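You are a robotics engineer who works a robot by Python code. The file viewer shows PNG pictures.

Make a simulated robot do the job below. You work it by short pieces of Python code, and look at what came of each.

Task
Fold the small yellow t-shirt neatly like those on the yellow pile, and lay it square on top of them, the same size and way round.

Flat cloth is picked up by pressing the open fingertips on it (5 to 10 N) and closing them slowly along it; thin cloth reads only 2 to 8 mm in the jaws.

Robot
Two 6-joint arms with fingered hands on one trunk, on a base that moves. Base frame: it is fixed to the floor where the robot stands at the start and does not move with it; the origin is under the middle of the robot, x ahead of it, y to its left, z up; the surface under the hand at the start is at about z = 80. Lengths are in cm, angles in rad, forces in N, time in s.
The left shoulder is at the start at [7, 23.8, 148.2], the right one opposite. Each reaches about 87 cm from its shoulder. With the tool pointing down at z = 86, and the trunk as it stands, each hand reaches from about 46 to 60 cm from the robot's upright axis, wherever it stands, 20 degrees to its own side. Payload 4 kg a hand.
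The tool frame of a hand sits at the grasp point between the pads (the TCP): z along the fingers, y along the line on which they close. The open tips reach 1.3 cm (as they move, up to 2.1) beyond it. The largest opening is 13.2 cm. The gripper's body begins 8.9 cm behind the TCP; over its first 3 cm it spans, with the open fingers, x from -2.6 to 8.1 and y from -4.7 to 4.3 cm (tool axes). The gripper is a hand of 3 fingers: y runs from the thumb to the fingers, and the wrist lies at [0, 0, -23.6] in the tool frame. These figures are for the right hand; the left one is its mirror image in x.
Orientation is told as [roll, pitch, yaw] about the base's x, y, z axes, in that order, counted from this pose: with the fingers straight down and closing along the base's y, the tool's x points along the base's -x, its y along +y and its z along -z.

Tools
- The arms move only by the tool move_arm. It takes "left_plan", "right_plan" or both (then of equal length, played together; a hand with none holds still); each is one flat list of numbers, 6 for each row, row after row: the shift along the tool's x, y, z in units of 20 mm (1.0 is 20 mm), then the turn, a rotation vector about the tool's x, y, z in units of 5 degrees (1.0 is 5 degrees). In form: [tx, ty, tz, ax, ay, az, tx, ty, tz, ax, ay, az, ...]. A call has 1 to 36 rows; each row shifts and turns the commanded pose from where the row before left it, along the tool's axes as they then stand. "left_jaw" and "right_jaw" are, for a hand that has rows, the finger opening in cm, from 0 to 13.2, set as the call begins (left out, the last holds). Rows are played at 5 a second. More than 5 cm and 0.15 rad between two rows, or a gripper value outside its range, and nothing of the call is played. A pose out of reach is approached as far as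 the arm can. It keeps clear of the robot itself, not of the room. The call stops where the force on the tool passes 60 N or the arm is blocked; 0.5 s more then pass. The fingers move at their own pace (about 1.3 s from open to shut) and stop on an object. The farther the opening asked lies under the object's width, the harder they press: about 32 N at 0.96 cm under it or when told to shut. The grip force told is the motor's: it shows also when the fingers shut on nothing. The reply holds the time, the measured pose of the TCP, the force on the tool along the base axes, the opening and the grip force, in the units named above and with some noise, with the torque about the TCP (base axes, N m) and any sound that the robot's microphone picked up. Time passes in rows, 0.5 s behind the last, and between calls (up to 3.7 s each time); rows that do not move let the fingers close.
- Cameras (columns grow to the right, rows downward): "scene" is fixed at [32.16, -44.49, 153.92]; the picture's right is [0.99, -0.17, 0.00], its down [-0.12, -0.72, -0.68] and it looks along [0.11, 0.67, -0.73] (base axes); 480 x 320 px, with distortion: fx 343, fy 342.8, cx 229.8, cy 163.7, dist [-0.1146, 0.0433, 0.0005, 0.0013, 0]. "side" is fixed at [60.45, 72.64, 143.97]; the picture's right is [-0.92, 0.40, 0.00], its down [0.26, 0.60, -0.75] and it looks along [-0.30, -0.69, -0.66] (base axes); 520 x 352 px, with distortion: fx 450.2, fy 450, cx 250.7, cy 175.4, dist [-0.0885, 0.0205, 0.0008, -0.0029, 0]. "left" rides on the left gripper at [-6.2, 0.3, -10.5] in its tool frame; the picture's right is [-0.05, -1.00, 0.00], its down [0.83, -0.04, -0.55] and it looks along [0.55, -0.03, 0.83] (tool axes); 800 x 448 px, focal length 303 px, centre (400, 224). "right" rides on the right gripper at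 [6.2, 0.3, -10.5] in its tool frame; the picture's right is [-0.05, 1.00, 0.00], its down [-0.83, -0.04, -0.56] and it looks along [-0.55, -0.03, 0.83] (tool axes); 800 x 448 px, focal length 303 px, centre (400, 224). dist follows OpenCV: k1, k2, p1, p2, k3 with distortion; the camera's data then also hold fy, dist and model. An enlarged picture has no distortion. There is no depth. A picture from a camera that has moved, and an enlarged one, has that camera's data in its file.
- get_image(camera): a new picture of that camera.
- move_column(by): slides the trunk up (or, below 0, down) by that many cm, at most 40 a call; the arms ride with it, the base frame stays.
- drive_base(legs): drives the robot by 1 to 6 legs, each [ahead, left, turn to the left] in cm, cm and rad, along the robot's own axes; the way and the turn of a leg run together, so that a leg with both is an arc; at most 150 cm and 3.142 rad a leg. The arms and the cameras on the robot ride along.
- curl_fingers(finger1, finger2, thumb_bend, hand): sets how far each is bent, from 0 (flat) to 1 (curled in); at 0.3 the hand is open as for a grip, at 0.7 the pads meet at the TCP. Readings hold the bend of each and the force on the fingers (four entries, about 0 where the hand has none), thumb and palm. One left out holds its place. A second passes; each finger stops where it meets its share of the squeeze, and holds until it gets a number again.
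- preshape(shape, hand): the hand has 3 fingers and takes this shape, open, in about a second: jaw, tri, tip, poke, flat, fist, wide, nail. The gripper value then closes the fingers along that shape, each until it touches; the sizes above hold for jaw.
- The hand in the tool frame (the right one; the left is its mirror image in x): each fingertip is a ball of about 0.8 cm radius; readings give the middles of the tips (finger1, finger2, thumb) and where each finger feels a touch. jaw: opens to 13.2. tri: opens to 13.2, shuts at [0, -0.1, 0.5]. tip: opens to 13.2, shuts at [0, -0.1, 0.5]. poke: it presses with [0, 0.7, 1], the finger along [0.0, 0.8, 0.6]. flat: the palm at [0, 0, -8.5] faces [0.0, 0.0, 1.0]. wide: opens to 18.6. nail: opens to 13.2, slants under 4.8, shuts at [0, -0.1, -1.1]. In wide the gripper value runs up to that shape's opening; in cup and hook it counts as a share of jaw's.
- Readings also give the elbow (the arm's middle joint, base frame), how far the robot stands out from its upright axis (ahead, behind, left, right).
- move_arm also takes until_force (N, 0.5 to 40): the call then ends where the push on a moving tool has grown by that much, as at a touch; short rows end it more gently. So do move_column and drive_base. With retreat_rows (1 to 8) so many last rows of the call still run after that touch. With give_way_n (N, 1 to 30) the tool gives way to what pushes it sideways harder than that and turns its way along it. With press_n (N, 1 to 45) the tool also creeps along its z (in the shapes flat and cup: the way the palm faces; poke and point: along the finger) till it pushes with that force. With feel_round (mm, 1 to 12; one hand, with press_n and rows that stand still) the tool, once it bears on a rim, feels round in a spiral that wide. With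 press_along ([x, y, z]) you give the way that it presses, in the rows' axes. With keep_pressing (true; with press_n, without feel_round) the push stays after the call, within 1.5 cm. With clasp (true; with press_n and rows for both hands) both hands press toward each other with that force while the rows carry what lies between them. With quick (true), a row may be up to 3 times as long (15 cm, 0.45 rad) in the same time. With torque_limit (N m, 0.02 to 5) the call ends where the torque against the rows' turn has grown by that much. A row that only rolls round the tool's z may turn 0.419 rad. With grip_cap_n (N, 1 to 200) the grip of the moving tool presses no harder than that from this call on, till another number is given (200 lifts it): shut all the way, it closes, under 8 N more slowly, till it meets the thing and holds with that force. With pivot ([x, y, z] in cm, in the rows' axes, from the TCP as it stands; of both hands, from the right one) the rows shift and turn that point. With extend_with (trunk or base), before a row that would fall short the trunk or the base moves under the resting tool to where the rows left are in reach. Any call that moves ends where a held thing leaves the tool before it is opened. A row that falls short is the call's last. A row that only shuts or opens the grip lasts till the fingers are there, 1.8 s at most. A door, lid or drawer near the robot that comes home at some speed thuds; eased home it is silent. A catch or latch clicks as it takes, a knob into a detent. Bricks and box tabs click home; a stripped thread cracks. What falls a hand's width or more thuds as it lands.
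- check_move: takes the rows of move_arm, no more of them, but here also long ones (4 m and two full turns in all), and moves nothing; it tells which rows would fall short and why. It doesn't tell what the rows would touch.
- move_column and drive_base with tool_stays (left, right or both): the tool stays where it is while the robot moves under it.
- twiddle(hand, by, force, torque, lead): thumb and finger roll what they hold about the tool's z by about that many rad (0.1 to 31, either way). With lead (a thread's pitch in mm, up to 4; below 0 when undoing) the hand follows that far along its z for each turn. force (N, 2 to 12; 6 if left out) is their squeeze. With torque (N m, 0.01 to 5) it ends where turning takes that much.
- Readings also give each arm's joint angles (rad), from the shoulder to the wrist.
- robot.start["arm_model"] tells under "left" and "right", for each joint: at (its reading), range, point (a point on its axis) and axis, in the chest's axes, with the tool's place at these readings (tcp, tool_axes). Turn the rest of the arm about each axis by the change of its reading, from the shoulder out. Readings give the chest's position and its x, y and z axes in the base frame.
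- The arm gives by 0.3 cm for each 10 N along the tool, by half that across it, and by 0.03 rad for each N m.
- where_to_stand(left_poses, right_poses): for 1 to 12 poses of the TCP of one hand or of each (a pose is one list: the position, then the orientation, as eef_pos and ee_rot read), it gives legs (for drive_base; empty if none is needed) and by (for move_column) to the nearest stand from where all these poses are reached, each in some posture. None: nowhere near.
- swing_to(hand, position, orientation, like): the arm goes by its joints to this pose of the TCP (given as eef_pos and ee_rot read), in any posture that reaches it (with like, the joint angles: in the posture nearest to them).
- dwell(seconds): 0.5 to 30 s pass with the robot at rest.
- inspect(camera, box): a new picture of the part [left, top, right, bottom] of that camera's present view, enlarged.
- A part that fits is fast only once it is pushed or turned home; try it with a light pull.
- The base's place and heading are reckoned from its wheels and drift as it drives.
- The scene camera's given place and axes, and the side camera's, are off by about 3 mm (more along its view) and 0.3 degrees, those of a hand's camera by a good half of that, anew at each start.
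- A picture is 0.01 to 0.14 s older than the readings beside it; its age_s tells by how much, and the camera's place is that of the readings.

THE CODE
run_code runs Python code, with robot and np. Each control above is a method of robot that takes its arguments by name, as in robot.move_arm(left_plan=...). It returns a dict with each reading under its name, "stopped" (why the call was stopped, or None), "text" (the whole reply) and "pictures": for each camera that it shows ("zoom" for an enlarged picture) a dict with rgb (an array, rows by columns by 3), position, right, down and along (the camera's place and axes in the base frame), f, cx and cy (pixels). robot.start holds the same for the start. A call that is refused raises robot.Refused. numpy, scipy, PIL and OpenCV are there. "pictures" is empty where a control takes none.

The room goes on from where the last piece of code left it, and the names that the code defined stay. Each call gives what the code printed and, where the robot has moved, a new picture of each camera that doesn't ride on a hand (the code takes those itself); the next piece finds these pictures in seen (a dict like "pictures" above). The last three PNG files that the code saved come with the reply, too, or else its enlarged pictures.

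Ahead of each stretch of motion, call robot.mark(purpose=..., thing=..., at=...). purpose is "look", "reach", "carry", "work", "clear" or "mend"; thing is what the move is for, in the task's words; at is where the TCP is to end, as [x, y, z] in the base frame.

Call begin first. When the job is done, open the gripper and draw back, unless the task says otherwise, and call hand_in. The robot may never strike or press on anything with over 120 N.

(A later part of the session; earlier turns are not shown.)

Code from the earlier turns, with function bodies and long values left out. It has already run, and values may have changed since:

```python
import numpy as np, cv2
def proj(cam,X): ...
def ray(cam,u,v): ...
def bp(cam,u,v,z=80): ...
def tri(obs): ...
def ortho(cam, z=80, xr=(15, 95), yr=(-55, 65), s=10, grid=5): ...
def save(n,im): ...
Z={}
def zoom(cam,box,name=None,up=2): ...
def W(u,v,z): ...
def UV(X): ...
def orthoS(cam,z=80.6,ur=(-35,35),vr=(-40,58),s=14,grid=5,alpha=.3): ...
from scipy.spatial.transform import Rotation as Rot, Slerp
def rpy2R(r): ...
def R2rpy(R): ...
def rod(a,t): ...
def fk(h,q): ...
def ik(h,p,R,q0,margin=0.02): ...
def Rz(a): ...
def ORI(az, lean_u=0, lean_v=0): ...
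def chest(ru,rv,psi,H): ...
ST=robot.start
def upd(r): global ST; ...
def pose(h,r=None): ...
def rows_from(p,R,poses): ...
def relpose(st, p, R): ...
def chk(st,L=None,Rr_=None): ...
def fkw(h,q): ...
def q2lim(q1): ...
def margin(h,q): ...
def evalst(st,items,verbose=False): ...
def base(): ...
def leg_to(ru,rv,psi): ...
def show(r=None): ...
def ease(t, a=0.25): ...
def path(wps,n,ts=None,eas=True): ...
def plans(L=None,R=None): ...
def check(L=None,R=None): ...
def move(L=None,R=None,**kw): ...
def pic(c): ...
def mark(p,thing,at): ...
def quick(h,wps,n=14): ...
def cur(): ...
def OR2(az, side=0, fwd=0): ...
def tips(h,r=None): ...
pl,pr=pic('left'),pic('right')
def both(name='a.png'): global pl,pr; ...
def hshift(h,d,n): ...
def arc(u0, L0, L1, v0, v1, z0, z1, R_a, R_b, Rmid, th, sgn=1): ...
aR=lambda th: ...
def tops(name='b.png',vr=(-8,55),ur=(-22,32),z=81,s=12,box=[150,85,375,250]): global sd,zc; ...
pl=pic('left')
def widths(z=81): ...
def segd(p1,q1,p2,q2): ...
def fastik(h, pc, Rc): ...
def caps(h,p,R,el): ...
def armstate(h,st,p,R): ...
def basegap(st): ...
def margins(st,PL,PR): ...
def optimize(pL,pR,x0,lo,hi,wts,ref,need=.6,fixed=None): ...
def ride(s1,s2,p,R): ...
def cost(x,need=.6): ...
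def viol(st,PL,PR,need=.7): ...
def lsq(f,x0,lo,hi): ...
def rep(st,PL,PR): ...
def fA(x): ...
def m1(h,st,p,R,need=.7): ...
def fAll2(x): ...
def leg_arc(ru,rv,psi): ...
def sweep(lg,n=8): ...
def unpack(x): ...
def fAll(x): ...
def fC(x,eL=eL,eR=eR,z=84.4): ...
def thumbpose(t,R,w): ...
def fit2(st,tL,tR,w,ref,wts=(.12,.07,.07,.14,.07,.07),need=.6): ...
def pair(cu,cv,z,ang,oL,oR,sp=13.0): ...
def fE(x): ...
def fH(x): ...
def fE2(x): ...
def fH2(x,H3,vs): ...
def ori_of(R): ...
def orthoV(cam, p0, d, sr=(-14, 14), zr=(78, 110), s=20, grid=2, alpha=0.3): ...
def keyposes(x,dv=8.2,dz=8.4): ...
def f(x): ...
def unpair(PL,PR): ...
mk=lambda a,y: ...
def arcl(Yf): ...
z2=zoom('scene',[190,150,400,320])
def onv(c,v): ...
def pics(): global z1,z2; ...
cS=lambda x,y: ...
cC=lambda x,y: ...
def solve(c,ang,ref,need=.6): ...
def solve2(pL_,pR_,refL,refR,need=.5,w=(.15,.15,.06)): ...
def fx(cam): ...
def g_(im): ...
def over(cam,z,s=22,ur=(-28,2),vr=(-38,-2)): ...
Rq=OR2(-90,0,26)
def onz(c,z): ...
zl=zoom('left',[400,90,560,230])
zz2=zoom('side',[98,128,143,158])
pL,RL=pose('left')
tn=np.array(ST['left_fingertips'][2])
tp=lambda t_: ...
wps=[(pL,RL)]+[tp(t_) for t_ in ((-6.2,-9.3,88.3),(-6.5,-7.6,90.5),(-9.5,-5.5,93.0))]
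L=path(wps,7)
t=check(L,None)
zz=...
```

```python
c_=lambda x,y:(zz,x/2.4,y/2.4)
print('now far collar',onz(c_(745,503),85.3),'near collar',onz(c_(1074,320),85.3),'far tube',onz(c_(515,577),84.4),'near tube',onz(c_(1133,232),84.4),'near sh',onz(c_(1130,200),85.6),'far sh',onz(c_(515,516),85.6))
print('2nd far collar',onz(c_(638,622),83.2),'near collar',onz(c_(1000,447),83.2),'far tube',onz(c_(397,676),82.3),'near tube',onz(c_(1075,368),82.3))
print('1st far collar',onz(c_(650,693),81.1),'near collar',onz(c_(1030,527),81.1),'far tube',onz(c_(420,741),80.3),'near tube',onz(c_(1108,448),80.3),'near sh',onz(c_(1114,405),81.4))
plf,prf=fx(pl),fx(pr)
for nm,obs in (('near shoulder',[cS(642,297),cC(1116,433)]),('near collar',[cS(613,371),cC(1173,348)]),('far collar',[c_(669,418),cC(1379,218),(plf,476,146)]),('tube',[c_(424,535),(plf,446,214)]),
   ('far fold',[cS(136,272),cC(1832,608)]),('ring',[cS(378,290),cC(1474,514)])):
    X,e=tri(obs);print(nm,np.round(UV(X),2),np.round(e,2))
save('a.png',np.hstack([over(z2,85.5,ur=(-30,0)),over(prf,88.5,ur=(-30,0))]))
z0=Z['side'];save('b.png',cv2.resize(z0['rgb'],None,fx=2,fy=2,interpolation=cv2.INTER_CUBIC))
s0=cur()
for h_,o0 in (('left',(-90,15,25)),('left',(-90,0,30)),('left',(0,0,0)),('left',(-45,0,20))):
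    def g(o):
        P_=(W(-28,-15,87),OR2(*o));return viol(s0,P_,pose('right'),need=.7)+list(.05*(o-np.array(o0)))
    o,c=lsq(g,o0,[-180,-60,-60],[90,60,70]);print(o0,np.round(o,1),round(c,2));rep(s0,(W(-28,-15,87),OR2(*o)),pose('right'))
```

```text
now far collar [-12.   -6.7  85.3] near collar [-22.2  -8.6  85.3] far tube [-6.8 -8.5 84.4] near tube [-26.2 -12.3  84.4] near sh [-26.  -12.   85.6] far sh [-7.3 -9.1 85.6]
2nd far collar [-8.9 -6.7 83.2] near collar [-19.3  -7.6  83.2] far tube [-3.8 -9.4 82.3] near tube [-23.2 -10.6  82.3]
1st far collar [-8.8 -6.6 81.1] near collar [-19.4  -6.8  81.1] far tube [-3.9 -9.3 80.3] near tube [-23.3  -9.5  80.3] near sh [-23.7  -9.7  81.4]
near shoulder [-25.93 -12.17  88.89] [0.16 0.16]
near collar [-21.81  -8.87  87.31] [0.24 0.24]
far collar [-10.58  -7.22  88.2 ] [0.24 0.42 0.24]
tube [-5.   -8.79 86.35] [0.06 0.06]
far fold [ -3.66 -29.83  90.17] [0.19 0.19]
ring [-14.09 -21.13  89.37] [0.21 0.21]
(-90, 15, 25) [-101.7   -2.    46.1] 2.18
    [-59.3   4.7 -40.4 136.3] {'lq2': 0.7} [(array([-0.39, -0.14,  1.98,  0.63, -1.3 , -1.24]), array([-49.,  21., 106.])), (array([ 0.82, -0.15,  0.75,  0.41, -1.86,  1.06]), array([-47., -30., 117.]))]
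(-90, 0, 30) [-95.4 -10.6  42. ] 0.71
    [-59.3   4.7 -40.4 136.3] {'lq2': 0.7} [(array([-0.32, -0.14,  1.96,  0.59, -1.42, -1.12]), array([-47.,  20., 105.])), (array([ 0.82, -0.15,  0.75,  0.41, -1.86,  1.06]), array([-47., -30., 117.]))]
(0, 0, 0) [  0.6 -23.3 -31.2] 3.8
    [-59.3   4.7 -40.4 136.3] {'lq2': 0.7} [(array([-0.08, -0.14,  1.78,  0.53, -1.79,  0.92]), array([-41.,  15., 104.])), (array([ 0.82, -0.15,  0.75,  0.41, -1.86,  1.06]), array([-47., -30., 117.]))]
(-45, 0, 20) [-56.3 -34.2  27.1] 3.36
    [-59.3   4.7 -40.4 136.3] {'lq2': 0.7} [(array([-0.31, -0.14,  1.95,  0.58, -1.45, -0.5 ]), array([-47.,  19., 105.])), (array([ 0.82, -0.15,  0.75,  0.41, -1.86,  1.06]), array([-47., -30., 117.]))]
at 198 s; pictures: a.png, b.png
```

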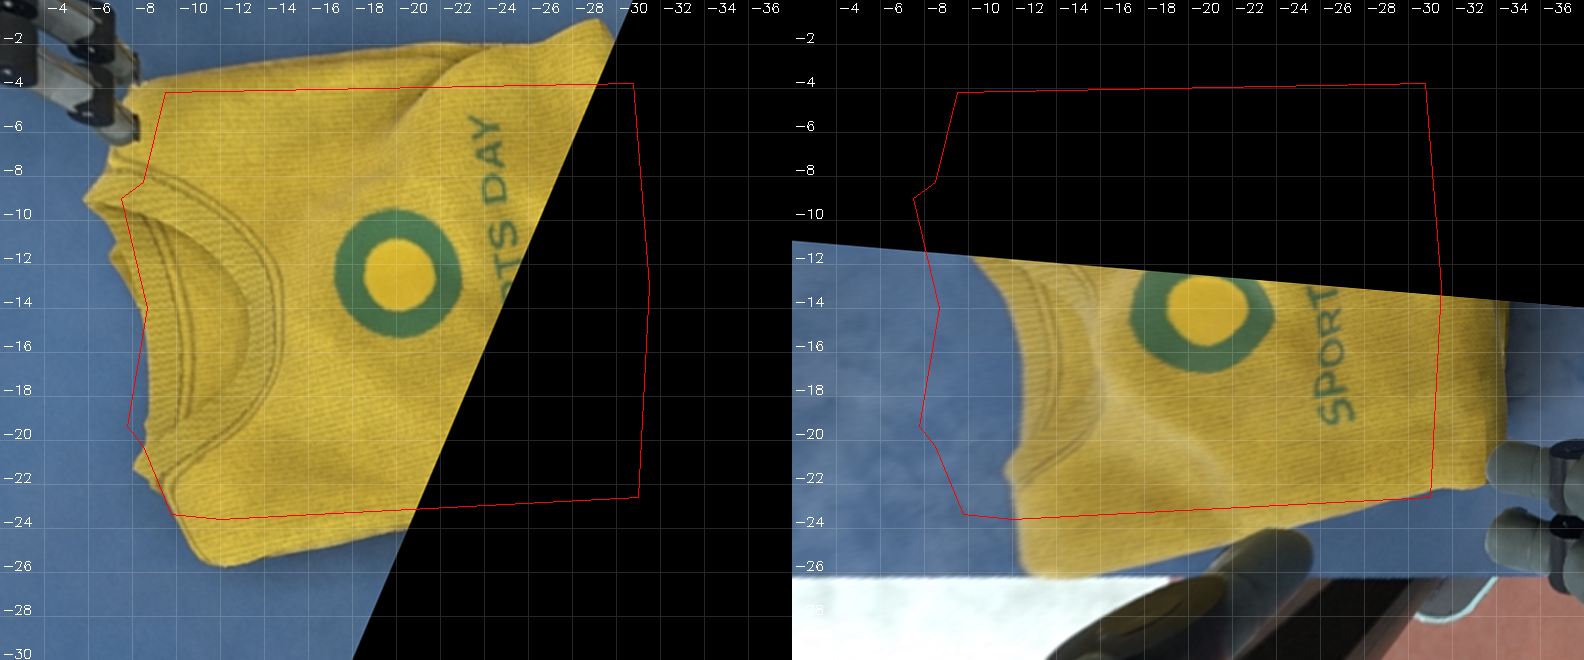

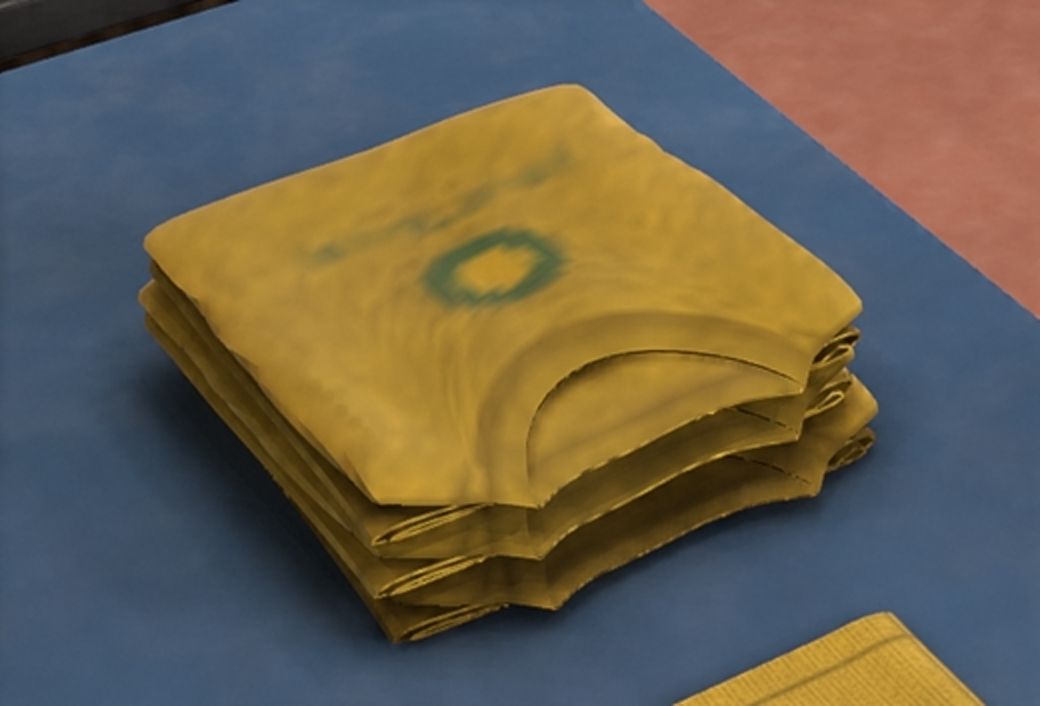

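```python
tn=np.array(ST['left_fingertips'][2])
def g(o):
    Rr=OR2(*o);out=[]
    for t_ in ((-28.6,-16.2,85.5),(-28.6,-15,89),(-24.8,-13.2,85.4)):
        out+=viol(s0,(W(*t_)-Rr@tn,Rr),pose('right'),need=.9)
    return out+list(np.array([.15,.2,.04])*(o-np.array([-86,0,30])))
o,c=lsq(g,[-90,-5,45],[-180,-60,-60],[90,60,70]);print(np.round(o,1),c)
Rn=OR2(*o);tq=lambda t_,Rr=None:(W(*t_)-(Rn if Rr is None else Rr)@tn,Rn if Rr is None else Rr)
pL,RL=pose('left');sl=Slerp([0,1],Rot.from_matrix([RL,Rn]))
wps=[(pL,RL),tq((-19,-8.5,93.2),sl(.55).as_matrix()),tq((-27.5,-13.5,91),Rn),tq((-28.8,-15.8,87.5)),tq((-28.6,-16.0,85.5))]
L=path(wps,14)
print([round(float(min(margins(s0,p,pose('right')).values())),1) for p in L])
for nm,pt in (('f1',[-1.2,4.6,.5]),('f2',[1.2,4.6,.5]),('cam',[-7,.3,-11]),('wrist',[0,0,-23.6])): print(nm,np.round(UV(L[-1][0]+Rn@np.array(pt)),1))
t=check(L+[tq((-24.8,-13.2,85.4))],None)
```

```text
[-89.3  -2.2  70. ] 2.9923622916735098
[2.2, 2.2, 2.2, 2.2, 2.2, 2.2, 2.2, 2.2, 2.2, 2.2, 1.3, 0.6, 0.9, 1.1]
f1 [-29.8 -19.3  94.2]
f2 [-27.4 -19.3  94.2]
cam [-35.3  -6.9  94.2]
wrist [-27.9   4.9  98.1]
left_plan 15 max step 4.72 0.095
left hand would fall short: row 12 (row 12: the arm would meet the robot's body; short by 2.0 cm and 0.0 rad; another posture of the arm reaches the last pose; with extend_with the robot looks for a place from which the rows are in reach)
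at 198 s; pictures: scene, side
```

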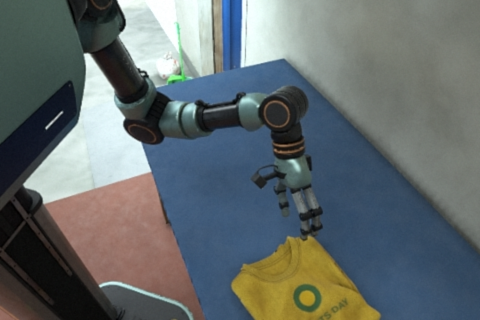

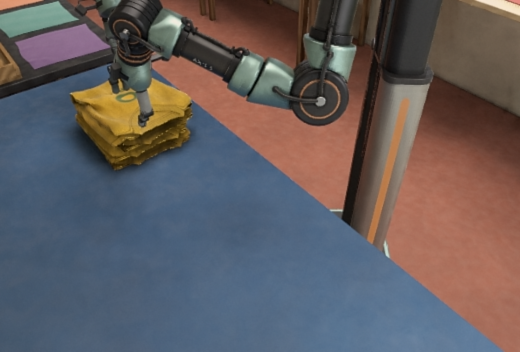

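```python
s0=cur();S5=(s0[0]-19.3,s0[1]-9.5,s0[2],s0[3])
PRr=ride(s0,S5,*pose('right'));Rq=pose('left')[1]
print(np.round(UV(ride(s0,S5,*pose('left'))[0]),1),np.round(UV(PRr[0]),1))
for t_ in ((-28.6,-16.0,85.5),(-24.8,-13.2,85.4)): rep(S5,(W(*t_)-Rq@tn,Rq),PRr)
lg=leg_arc(*S5[:3]);print(lg);sweep(lg,3)
sd=pic('side');sc=pic('scene')
save('a.png',orthoS(sd,z=0,ur=(-200,-20),vr=(-170,60),s=4,grid=20))
```

```text
[-28.9 -18.9  95.2] [-39.3 -44.4  94.5]
    [-78.6  -4.8 -40.4 136.3] {} [(array([ 0.  ,  0.18,  1.8 ,  0.51, -1.49, -0.8 ]), array([-52.,  11., 105.])), (array([ 0.82, -0.15,  0.75,  0.41, -1.86,  1.06]), array([-66., -40., 117.]))]
    [-78.6  -4.8 -40.4 136.3] {} [(array([ 0.03,  0.32,  1.73,  0.66, -1.44, -0.81]), array([-48.,  14., 106.])), (array([ 0.82, -0.15,  0.75,  0.41, -1.86,  1.06]), array([-66., -40., 117.]))]
[-8.530550543014023, -19.747650681361634, 0.0]
[-59.3   4.7 -40.4] [34.5 21.2] [array([-9.6, -9.4, 95.2]), array([-20. , -34.9,  94.5])]
[-65.7   1.6 -40.4] [36.3 27.7] [array([-16. , -12.5,  95.2]), array([-26.5, -38.1,  94.5])]
[-72.1  -1.6 -40.4] [39.  34.1] [array([-22.4, -15.7,  95.2]), array([-32.9, -41.3,  94.5])]
[-78.6  -4.8 -40.4] [41.9 40.5] [array([-28.9, -18.9,  95.2]), array([-39.3, -44.4,  94.5])]
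at 198 s; pictures: a.png
```

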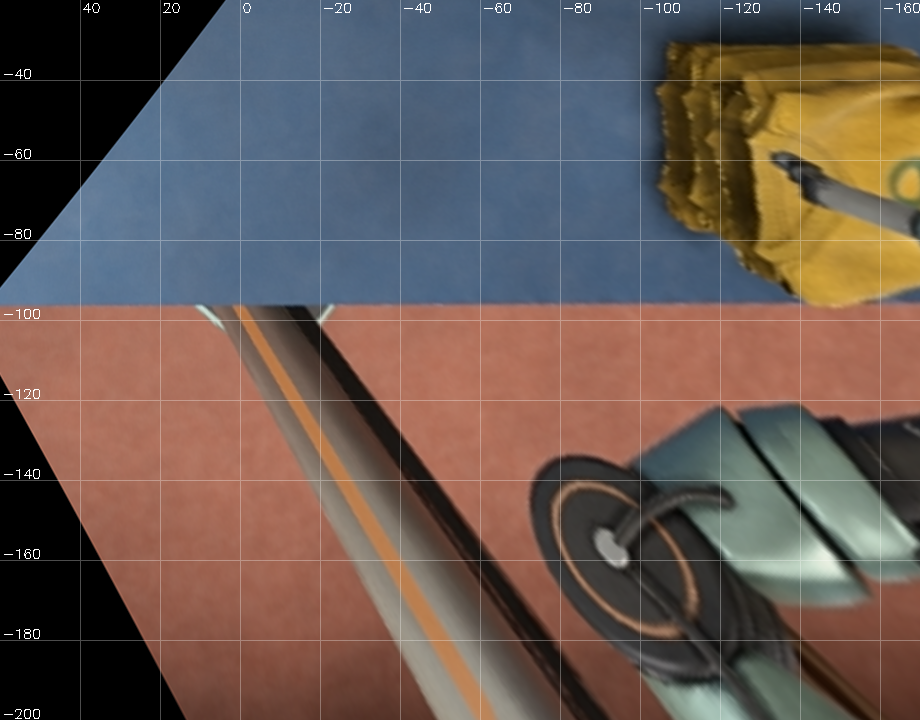

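```python
mark('mend','yellow pile',W(-28.9,-18.9,95.2))
upd(robot.drive_base(legs=[lg]));show();print(tips('left'))
pics()
save('c.png',np.hstack([orthoS(pl,z=85.3,ur=(-34,-14),vr=(-36,-4),s=26,grid=2,alpha=.2),orthoS(pl,z=88.5,ur=(-34,-14),vr=(-36,-4),s=26,grid=2,alpha=.2)]))
print(np.round(UV(pl['position']),1))
```

```text
t 200.6 stopped None
  left [-29.19 -19.15  95.25] F [0.2, 0.0, 0.0] w 7.52 gf 0.1 ff [0.0, 0.0, 0.0, 0.0, 0.0, 0.1] q [0.031, 0.244, 0.0, 2.011, 0.583, -1.682, -0.668]
  right [-39.71 -44.66  94.48] F [-0.3, -0.4, 0.0] w 3.97 gf 0.2 ff [0.1, 0.1, 0.0, 0.0, 0.0, 0.0] q [0.799, -0.147, 0.0, 0.803, 0.41, -1.885, 1.068]
  base [-78.42  -4.73] -40.14 chest z 136.29
[[-30.44 -23.38  96.74]
 [-27.96 -23.45  96.8 ]
 [-29.19 -15.1   92.87]]
[-35.3 -14.8 104.8]
at 201 s; pictures: scene, side, a.png, b.png, c.png
```

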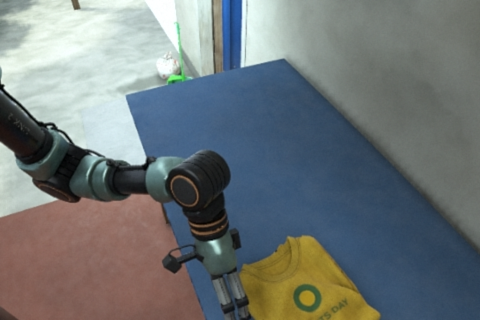

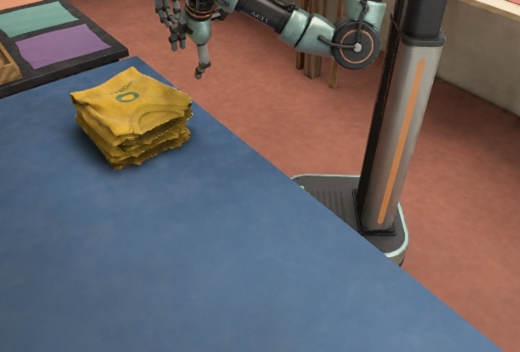

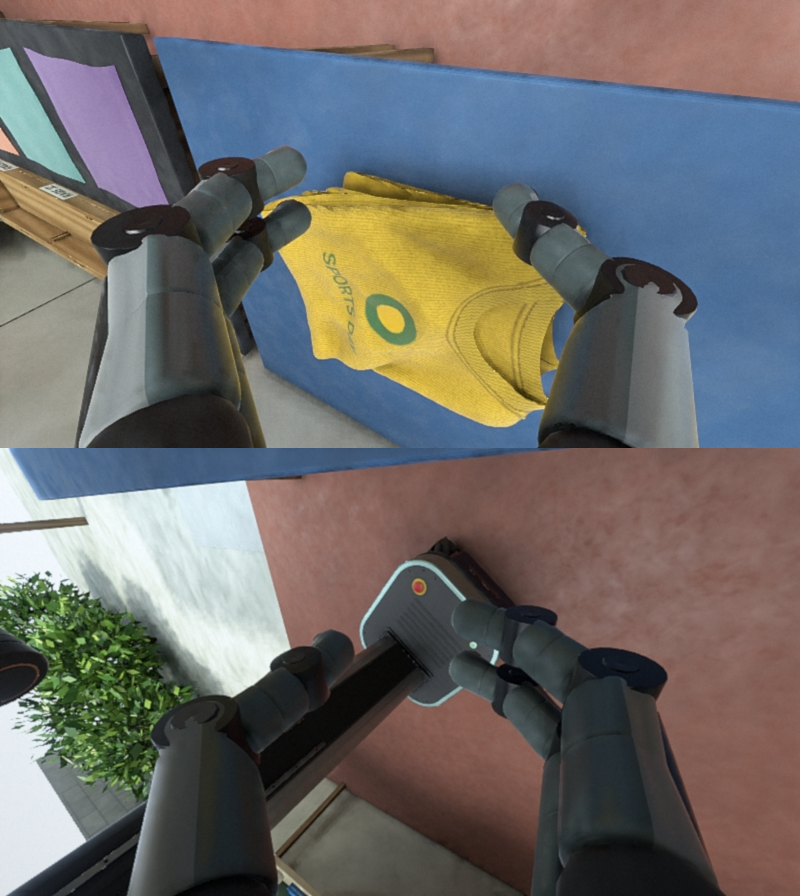

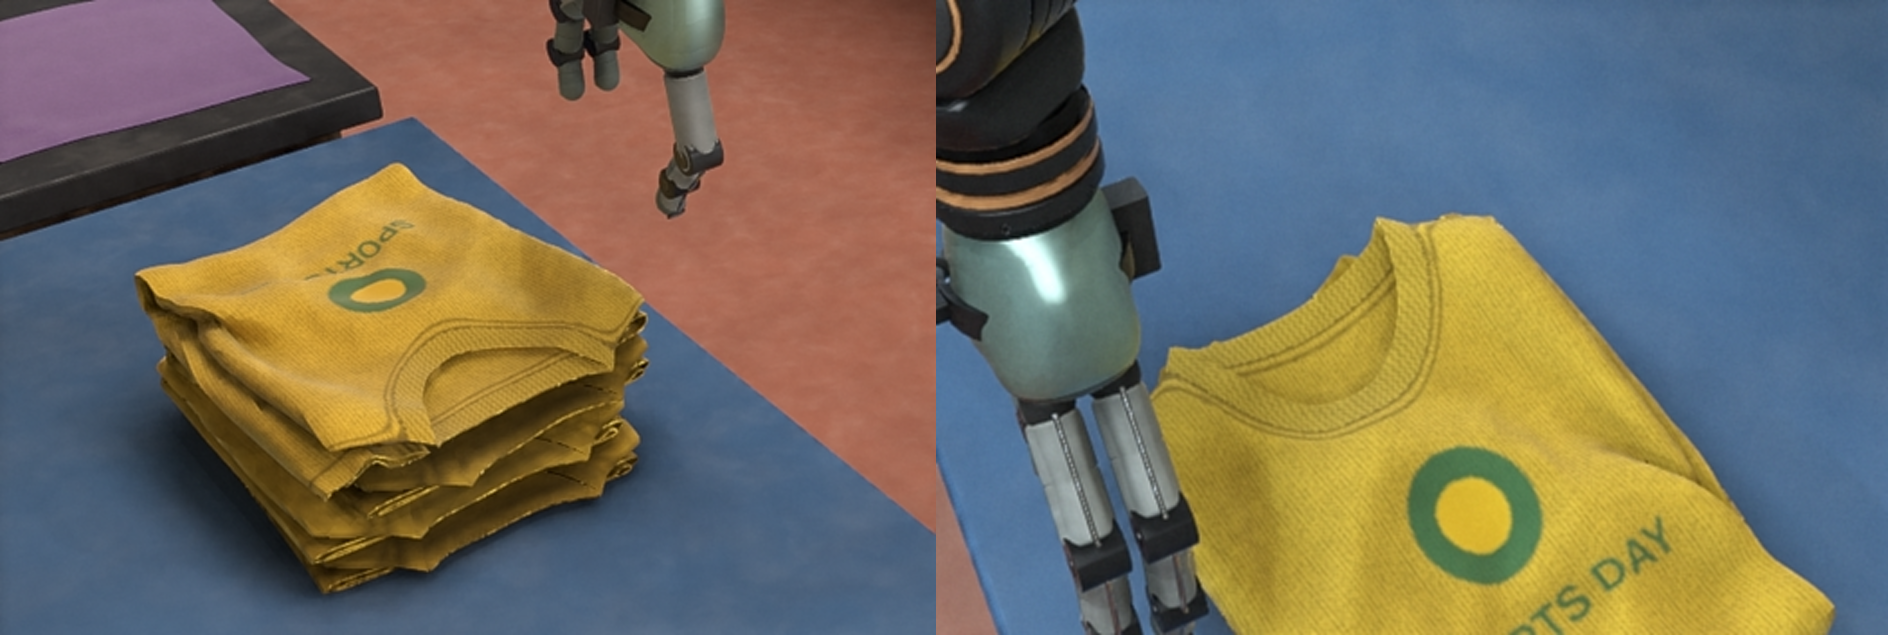

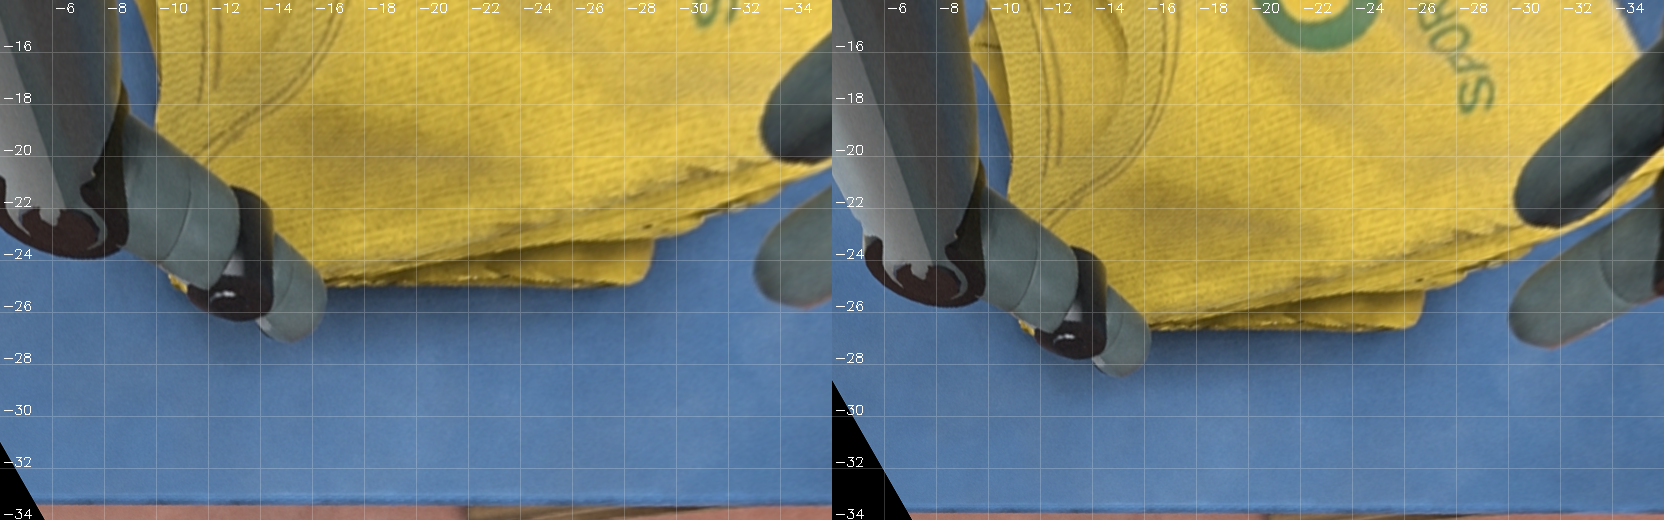

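```python
a=UV(bp(pl,391,319,89.37));print('ring told',np.round(a,2),'offset',np.round(a[:2]-[-14.09,-21.13],2))
print('table edge',np.round(UV(bp(pl,500,70,80)),2),np.round(UV(bp(pl,700,92,80)),2))
ofs=a[:2]-np.array([-14.09,-21.13]);print(ofs)
pL,RL=pose('left');tn=np.array(ST['left_fingertips'][2]);Rq=RL
tq=lambda t_:(W(t_[0]+ofs[0],t_[1]+ofs[1],t_[2])-Rq@tn,Rq)
L=path([(pL,RL),tq((-29.4,-15.2,88.5)),tq((-28.8,-15.3,85.5))],7)
t=check(L+[tq((-25.3,-12.5,85.4))],None)
if 'short' not in t and np.abs(ofs).max()<2:
    mark('mend','yellow pile',L[-1][0])
    r=move(L,None,until_force=3);print(tips('left'))
    pics()
    save('c.png',np.hstack([orthoS(pl,z=85.3,ur=(-34,-14),vr=(-36,-4),s=26,grid=2,alpha=.2),orthoS(pl,z=81,ur=(-34,-14),vr=(-36,-4),s=26,grid=2,alpha=.2)]))
```

```text
ring told [-14.37 -22.    89.37] offset [-0.28 -0.87]
table edge [-32.95 -18.73  80.  ] [-32.86  -7.14  80.  ]
[-0.27826178 -0.86711771]
left_plan 8 max step 4.48 0.0
every row is in reach
t 204.2 stopped None
  left [-29.04 -20.2   87.88] F [0.1, 0.0, -0.1] w 7.52 gf 0.0 ff [0.0, 0.0, 0.0, 0.1, 0.0, 0.1] q [-0.003, 0.164, 0.0, 1.817, 0.501, -1.497, -0.803]
  right [-39.68 -44.65  94.48] F [0.0, -0.3, 0.1] w 3.97 gf 0.1 ff [0.0, 0.0, 0.1, 0.0, 0.1, 0.0] q [0.798, -0.147, 0.0, 0.803, 0.41, -1.885, 1.068]
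  base [-78.42  -4.73] -40.14 chest z 136.29
[[-30.29 -24.43  89.37]
 [-27.81 -24.51  89.43]
 [-29.04 -16.15  85.5 ]]
at 204 s; pictures: scene, side, a.png, b.png, c.png
```

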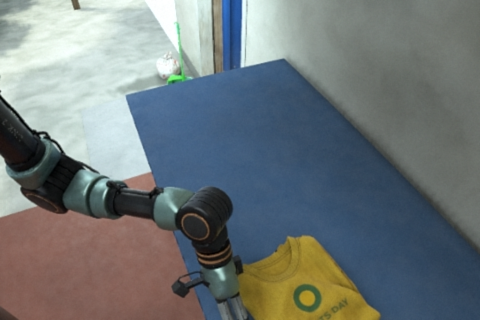

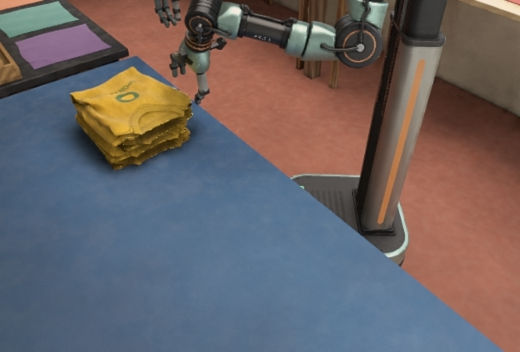

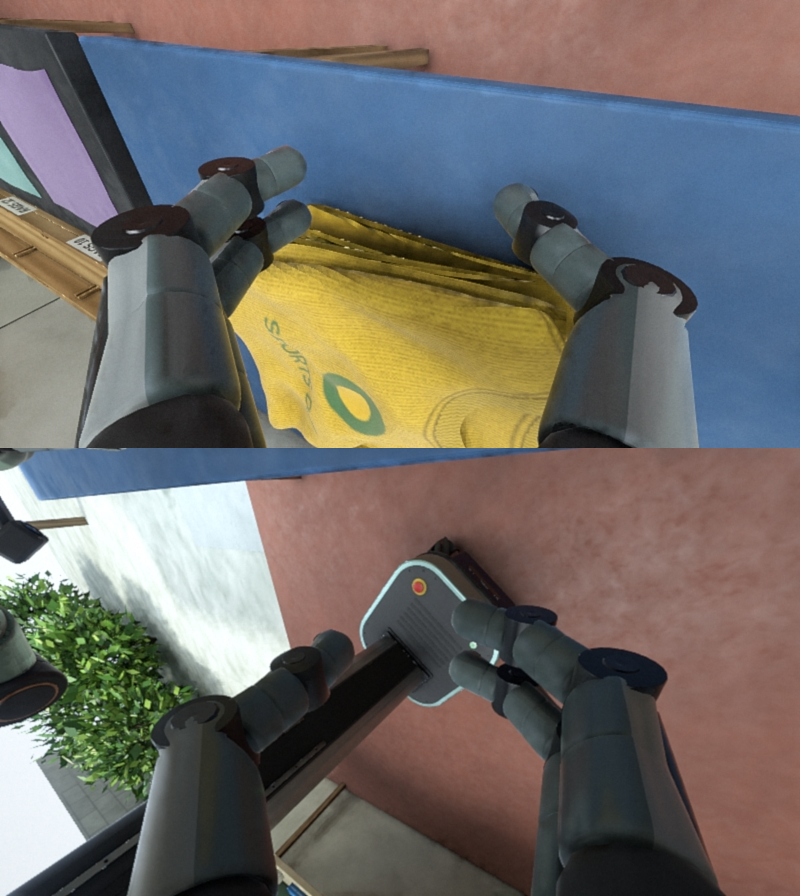

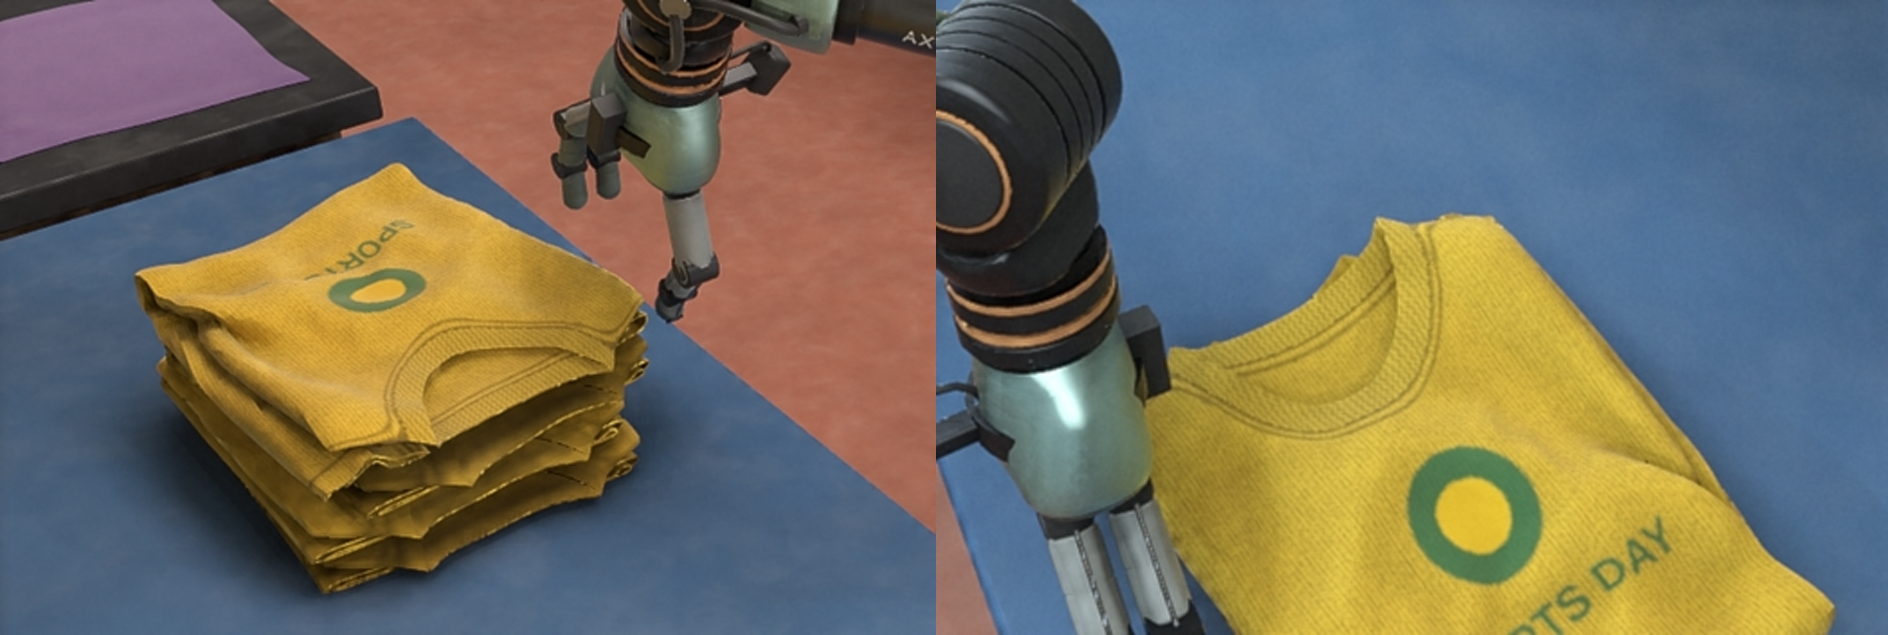

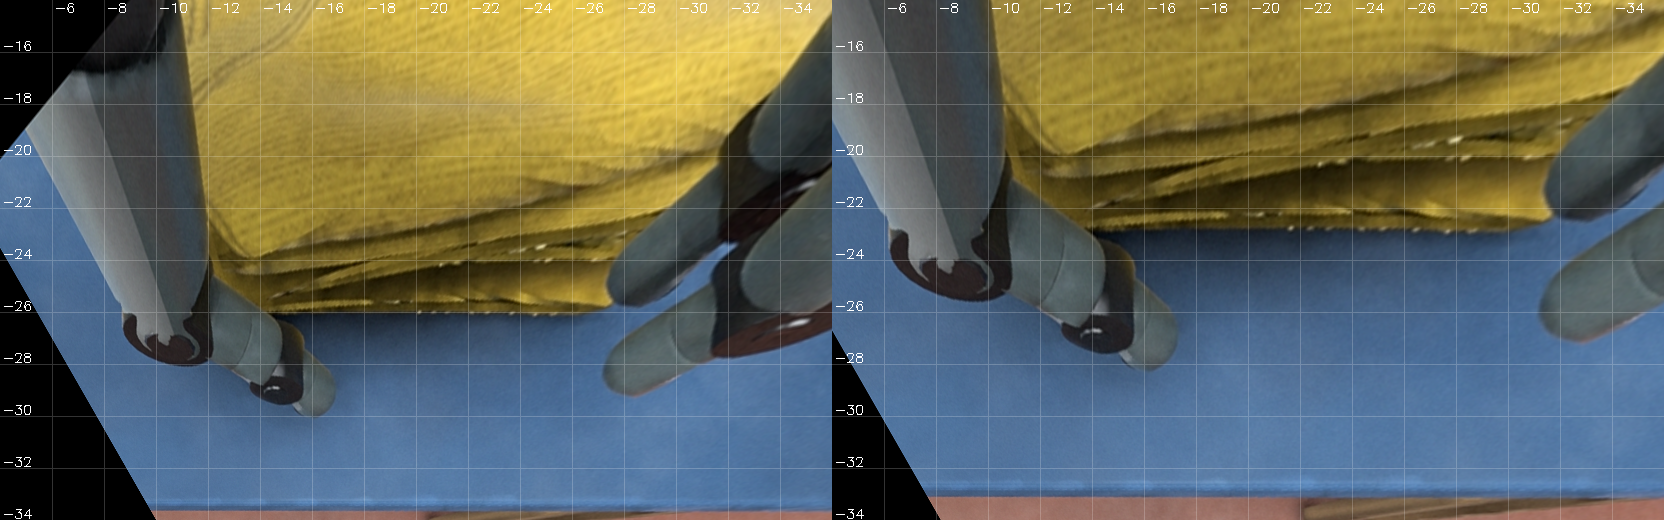

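```python
s0=cur();pL,RL=pose('left');tn=np.array(ST['left_fingertips'][2]);Rn=OR2(-93,9,26)
tq=lambda t_:(W(*t_)-Rn@tn,Rn)
wps=[(pL,RL),tq((-27.6,-15.7,85.4)),tq((-26.8,-15.1,85.35)),tq((-25.3,-13.7,85.35))]
L=path(wps,10,ts=[0,.4,.6,1])
print([round(float(min(margins(s0,p,pose('right')).values())),1) for p in L])
t=check(L,None)
if 'short' not in t:
    mark('mend','yellow pile',L[-1][0])
    r=move(L,None,until_force=5);print(tips('left'))
    pics()
    zz=zoom('side',[70,90,205,181]);save('c.png',cv2.resize(zz['rgb'],None,fx=2.4,fy=2.4,interpolation=cv2.INTER_CUBIC))
```

```text
[1.8, 1.8, 1.8, 1.8, 1.8, 1.8, 1.8, 1.8, 1.8, 1.8]
left_plan 10 max step 0.67 0.047
every row is in reach
t 206.8 stopped None
  left [-25.6  -17.72  87.71] F [-0.5, -0.4, -0.6] w 7.46 gf 0.1 ff [0.1, 0.1, 0.0, 0.0, 0.4, 0.1] q [-0.054, 0.25, 0.0, 1.841, 0.487, -1.361, -0.817]
  right [-39.68 -44.64  94.48] F [-0.1, -0.3, -0.1] w 3.97 gf 0.0 ff [0.1, 0.0, 0.1, 0.0, 0.0, 0.0] q [0.799, -0.147, 0.0, 0.803, 0.41, -1.885, 1.068]
  base [-78.42  -4.73] -40.14 chest z 136.29
[[-26.98 -21.97  89.03]
 [-24.53 -22.    89.44]
 [-25.34 -13.72  85.34]]
at 207 s; pictures: scene, side, a.png, b.png, c.png
```

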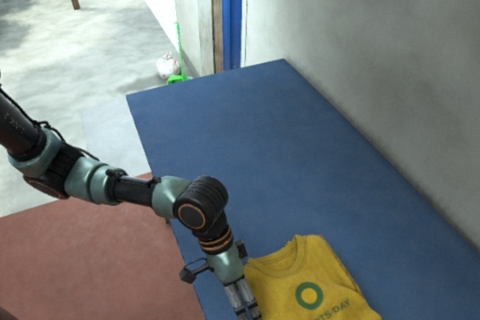

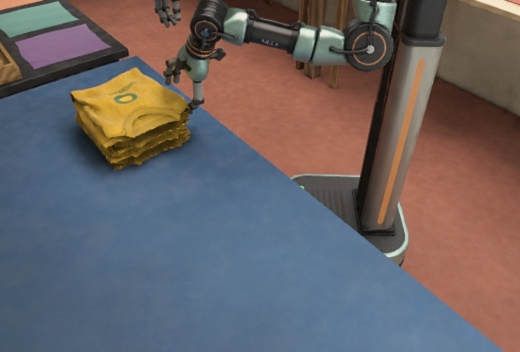

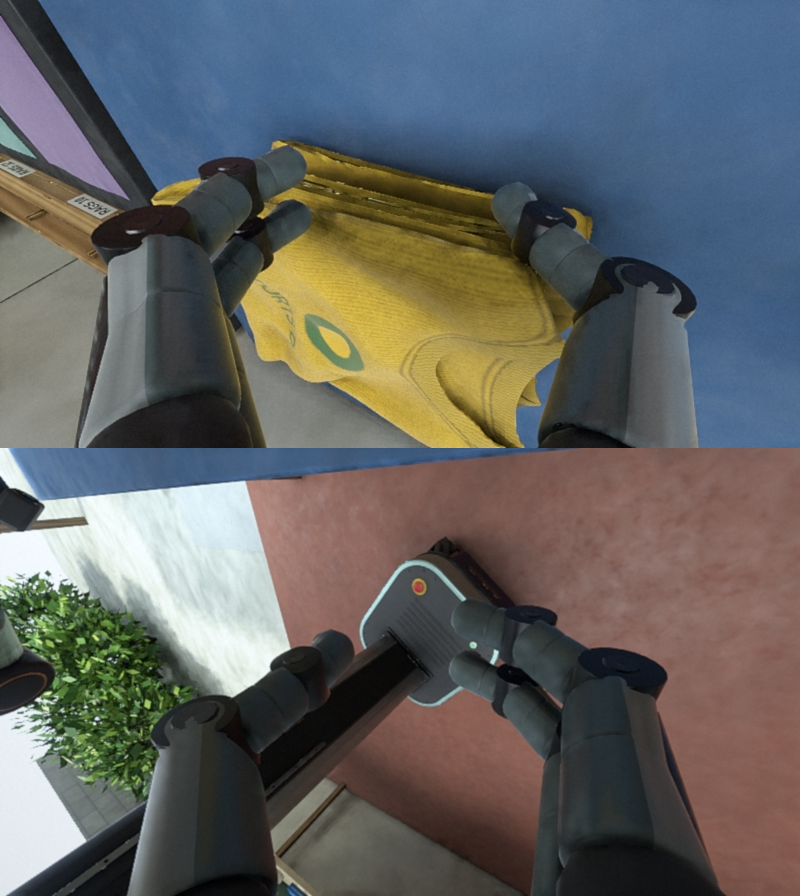

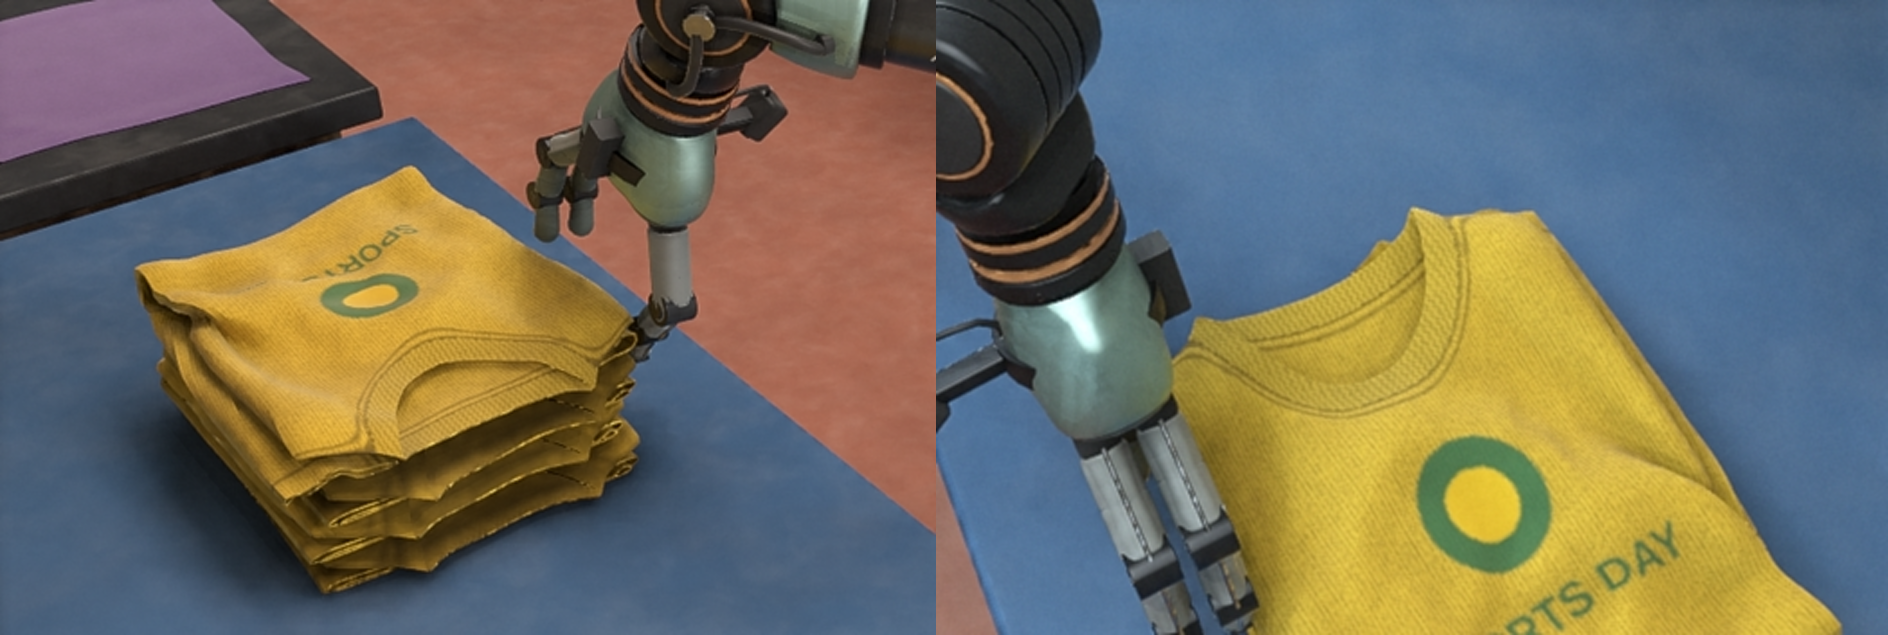

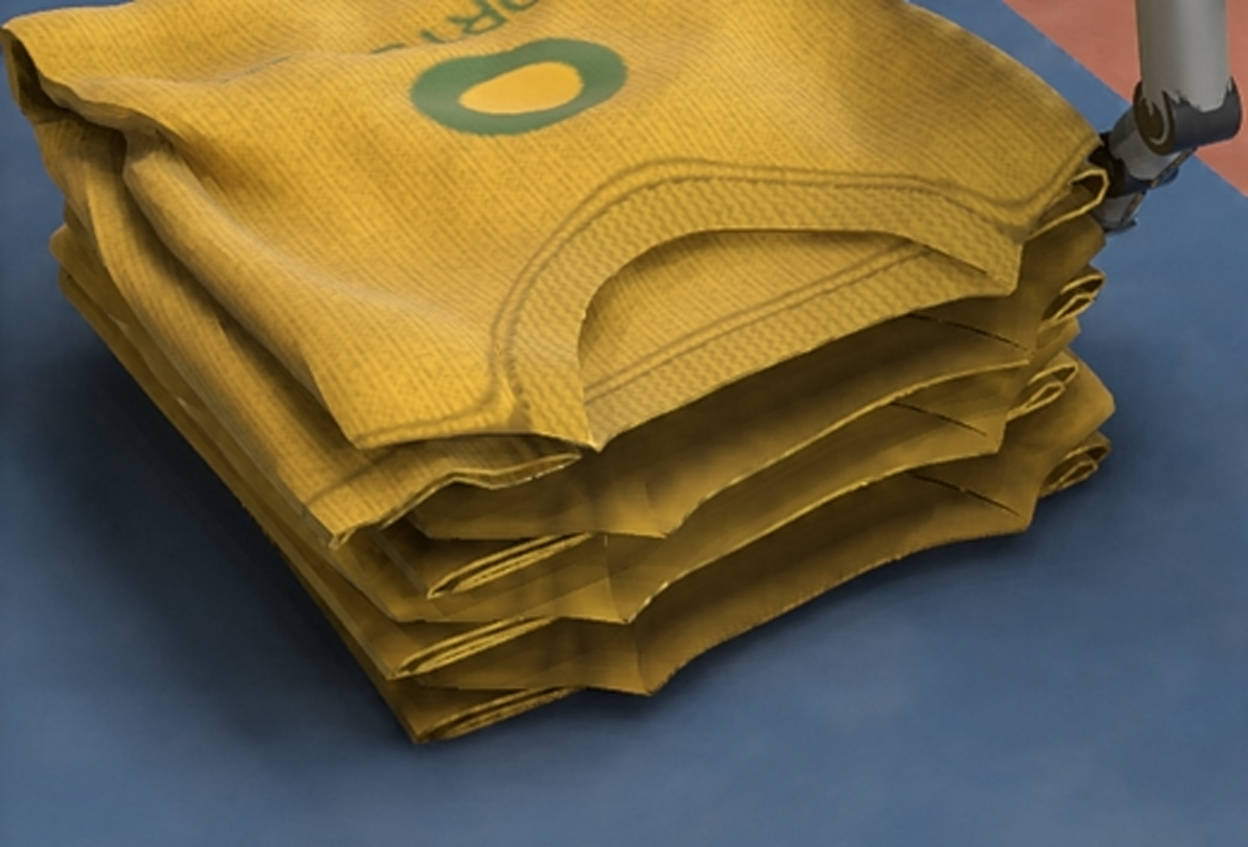

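```python
c_=lambda x,y:(zz,x/2.4,y/2.4)
o_=lambda x,y:(Z['side'],x/2,y/2)
print('orig far collar',onz(o_(533,507),85.3),'near collar',onz(o_(802,394),85.3),'far tube',onz(o_(371,546),84.4),'near tube',onz(o_(859,333),84.4))
print('now  far collar',onz(c_(664,537),85.3),'near collar',onz(c_(1026,364),85.3),'far tube',onz(c_(428,597),84.4),'near tube',onz(c_(1103,278),84.4))
print('2nd far collar',onz(c_(628,621),83.2),'near collar',onz(c_(997,453),83.2),'far tube',onz(c_(397,676),82.3),'near tube',onz(c_(1075,368),82.3))
for nm,obs in (('near collar',[cS(594,390),cC(1196,318)]),('far collar',[c_(594,449),cC(1414,208)]),('far fold',[cS(135,267),cC(1843,630)]),('ring',[cS(370,295),cC(1483,504)]),('tube',[c_(334,545),cC(1533,211)])):
    X,e=tri(obs);print(nm,np.round(UV(X),2),np.round(e,2))
```

```text
orig far collar [-8.9 -6.9 85.3] near collar [-19.4  -7.2  85.3] far tube [-3.9 -9.4 84.4] near tube [-23.7 -10.5  84.4]
now  far collar [-9.9 -6.6 85.3] near collar [-20.3  -7.6  85.3] far tube [-4.9 -9.  84.4] near tube [-24.4 -11.   84.4]
2nd far collar [-8.7 -6.9 83.2] near collar [-19.1  -7.5  83.2] far tube [-3.8 -9.4 82.3] near tube [-23.2 -10.6  82.3]
near collar [-20.16  -7.95  87.25] [0.17 0.17]
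far collar [-8.58 -7.23 88.12] [0.3 0.3]
far fold [ -3.81 -30.61  90.08] [0.23 0.23]
ring [-13.52 -20.93  89.36] [0.2 0.2]
tube [-2.81 -9.06 86.9 ] [0.26 0.26]
at 207 s; pictures: none, as the robot has not moved
```

```python
pL,RL=pose('left');t0=tips('left')[2]
tn=np.array(ST['left_fingertips'][2]);tq=lambda t_,Rr=RL:(W(*t_)-Rr@tn,Rr)
L=path([(pL,RL),tq(t0+[.55,.5,0])],3)
mark('mend','yellow pile',L[-1][0])
r=move(L,None,until_force=4);print(tips('left'))
pL,RL=pose('left');t0=tips('left')[2];Rz_=OR2(-90,0,20)
L=path([(pL,RL),tq(t0+[-2.2,0,.6]),tq(t0+[-4.5,0,6],Slerp([0,1],Rot.from_matrix([RL,Rz_]))(.5).as_matrix()),tq(t0+[-5,0,14],Rz_)],10)
t=check(L,None)
if 'short' not in t:
    mark('clear','yellow pile',L[-1][0])
    r=move(L,None)
pics()
zz=zoom('side',[62,55,212,175]);save('c.png',cv2.resize(zz['rgb'],None,fx=2.4,fy=2.4,interpolation=cv2.INTER_CUBIC))
```

```text
t 207.7 stopped None
  left [-25.07 -17.24  87.68] F [-0.6, -0.4, 0.5] w 7.43 gf 0.1 ff [0.0, 0.0, 0.1, 0.0, 0.8, 0.0] q [-0.051, 0.274, 0.0, 1.833, 0.511, -1.353, -0.815]
  right [-39.68 -44.64  94.49] F [0.0, -0.3, -0.2] w 3.97 gf 0.1 ff [0.0, 0.1, 0.0, 0.0, 0.1, 0.1] q [0.799, -0.147, 0.0, 0.803, 0.41, -1.885, 1.068]
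  base [-78.42  -4.73] -40.14 chest z 136.3
[[-26.44 -21.5   89.  ]
 [-23.99 -21.52  89.41]
 [-24.8  -13.13  85.26]]
left_plan 10 max step 2.19 0.031
every row is in reach
t 210.2 stopped None
  left [-29.83 -17.37 101.22] F [0.0, 0.6, -0.1] w 7.48 gf 0.0 ff [0.1, 0.0, 0.0, 0.0, 0.0, 0.0] q [0.126, 0.244, 0.0, 2.15, 0.548, -1.963, -0.572]
  right [-39.68 -44.65  94.49] F [-0.1, -0.4, 0.2] w 3.97 gf 0.0 ff [0.0, 0.0, 0.0, 0.1, 0.0, 0.0] q [0.798, -0.147, 0.0, 0.805, 0.41, -1.887, 1.068]
  base [-78.42  -4.73] -40.14 chest z 136.29
at 210 s; pictures: scene, side, a.png, b.png, c.png
```

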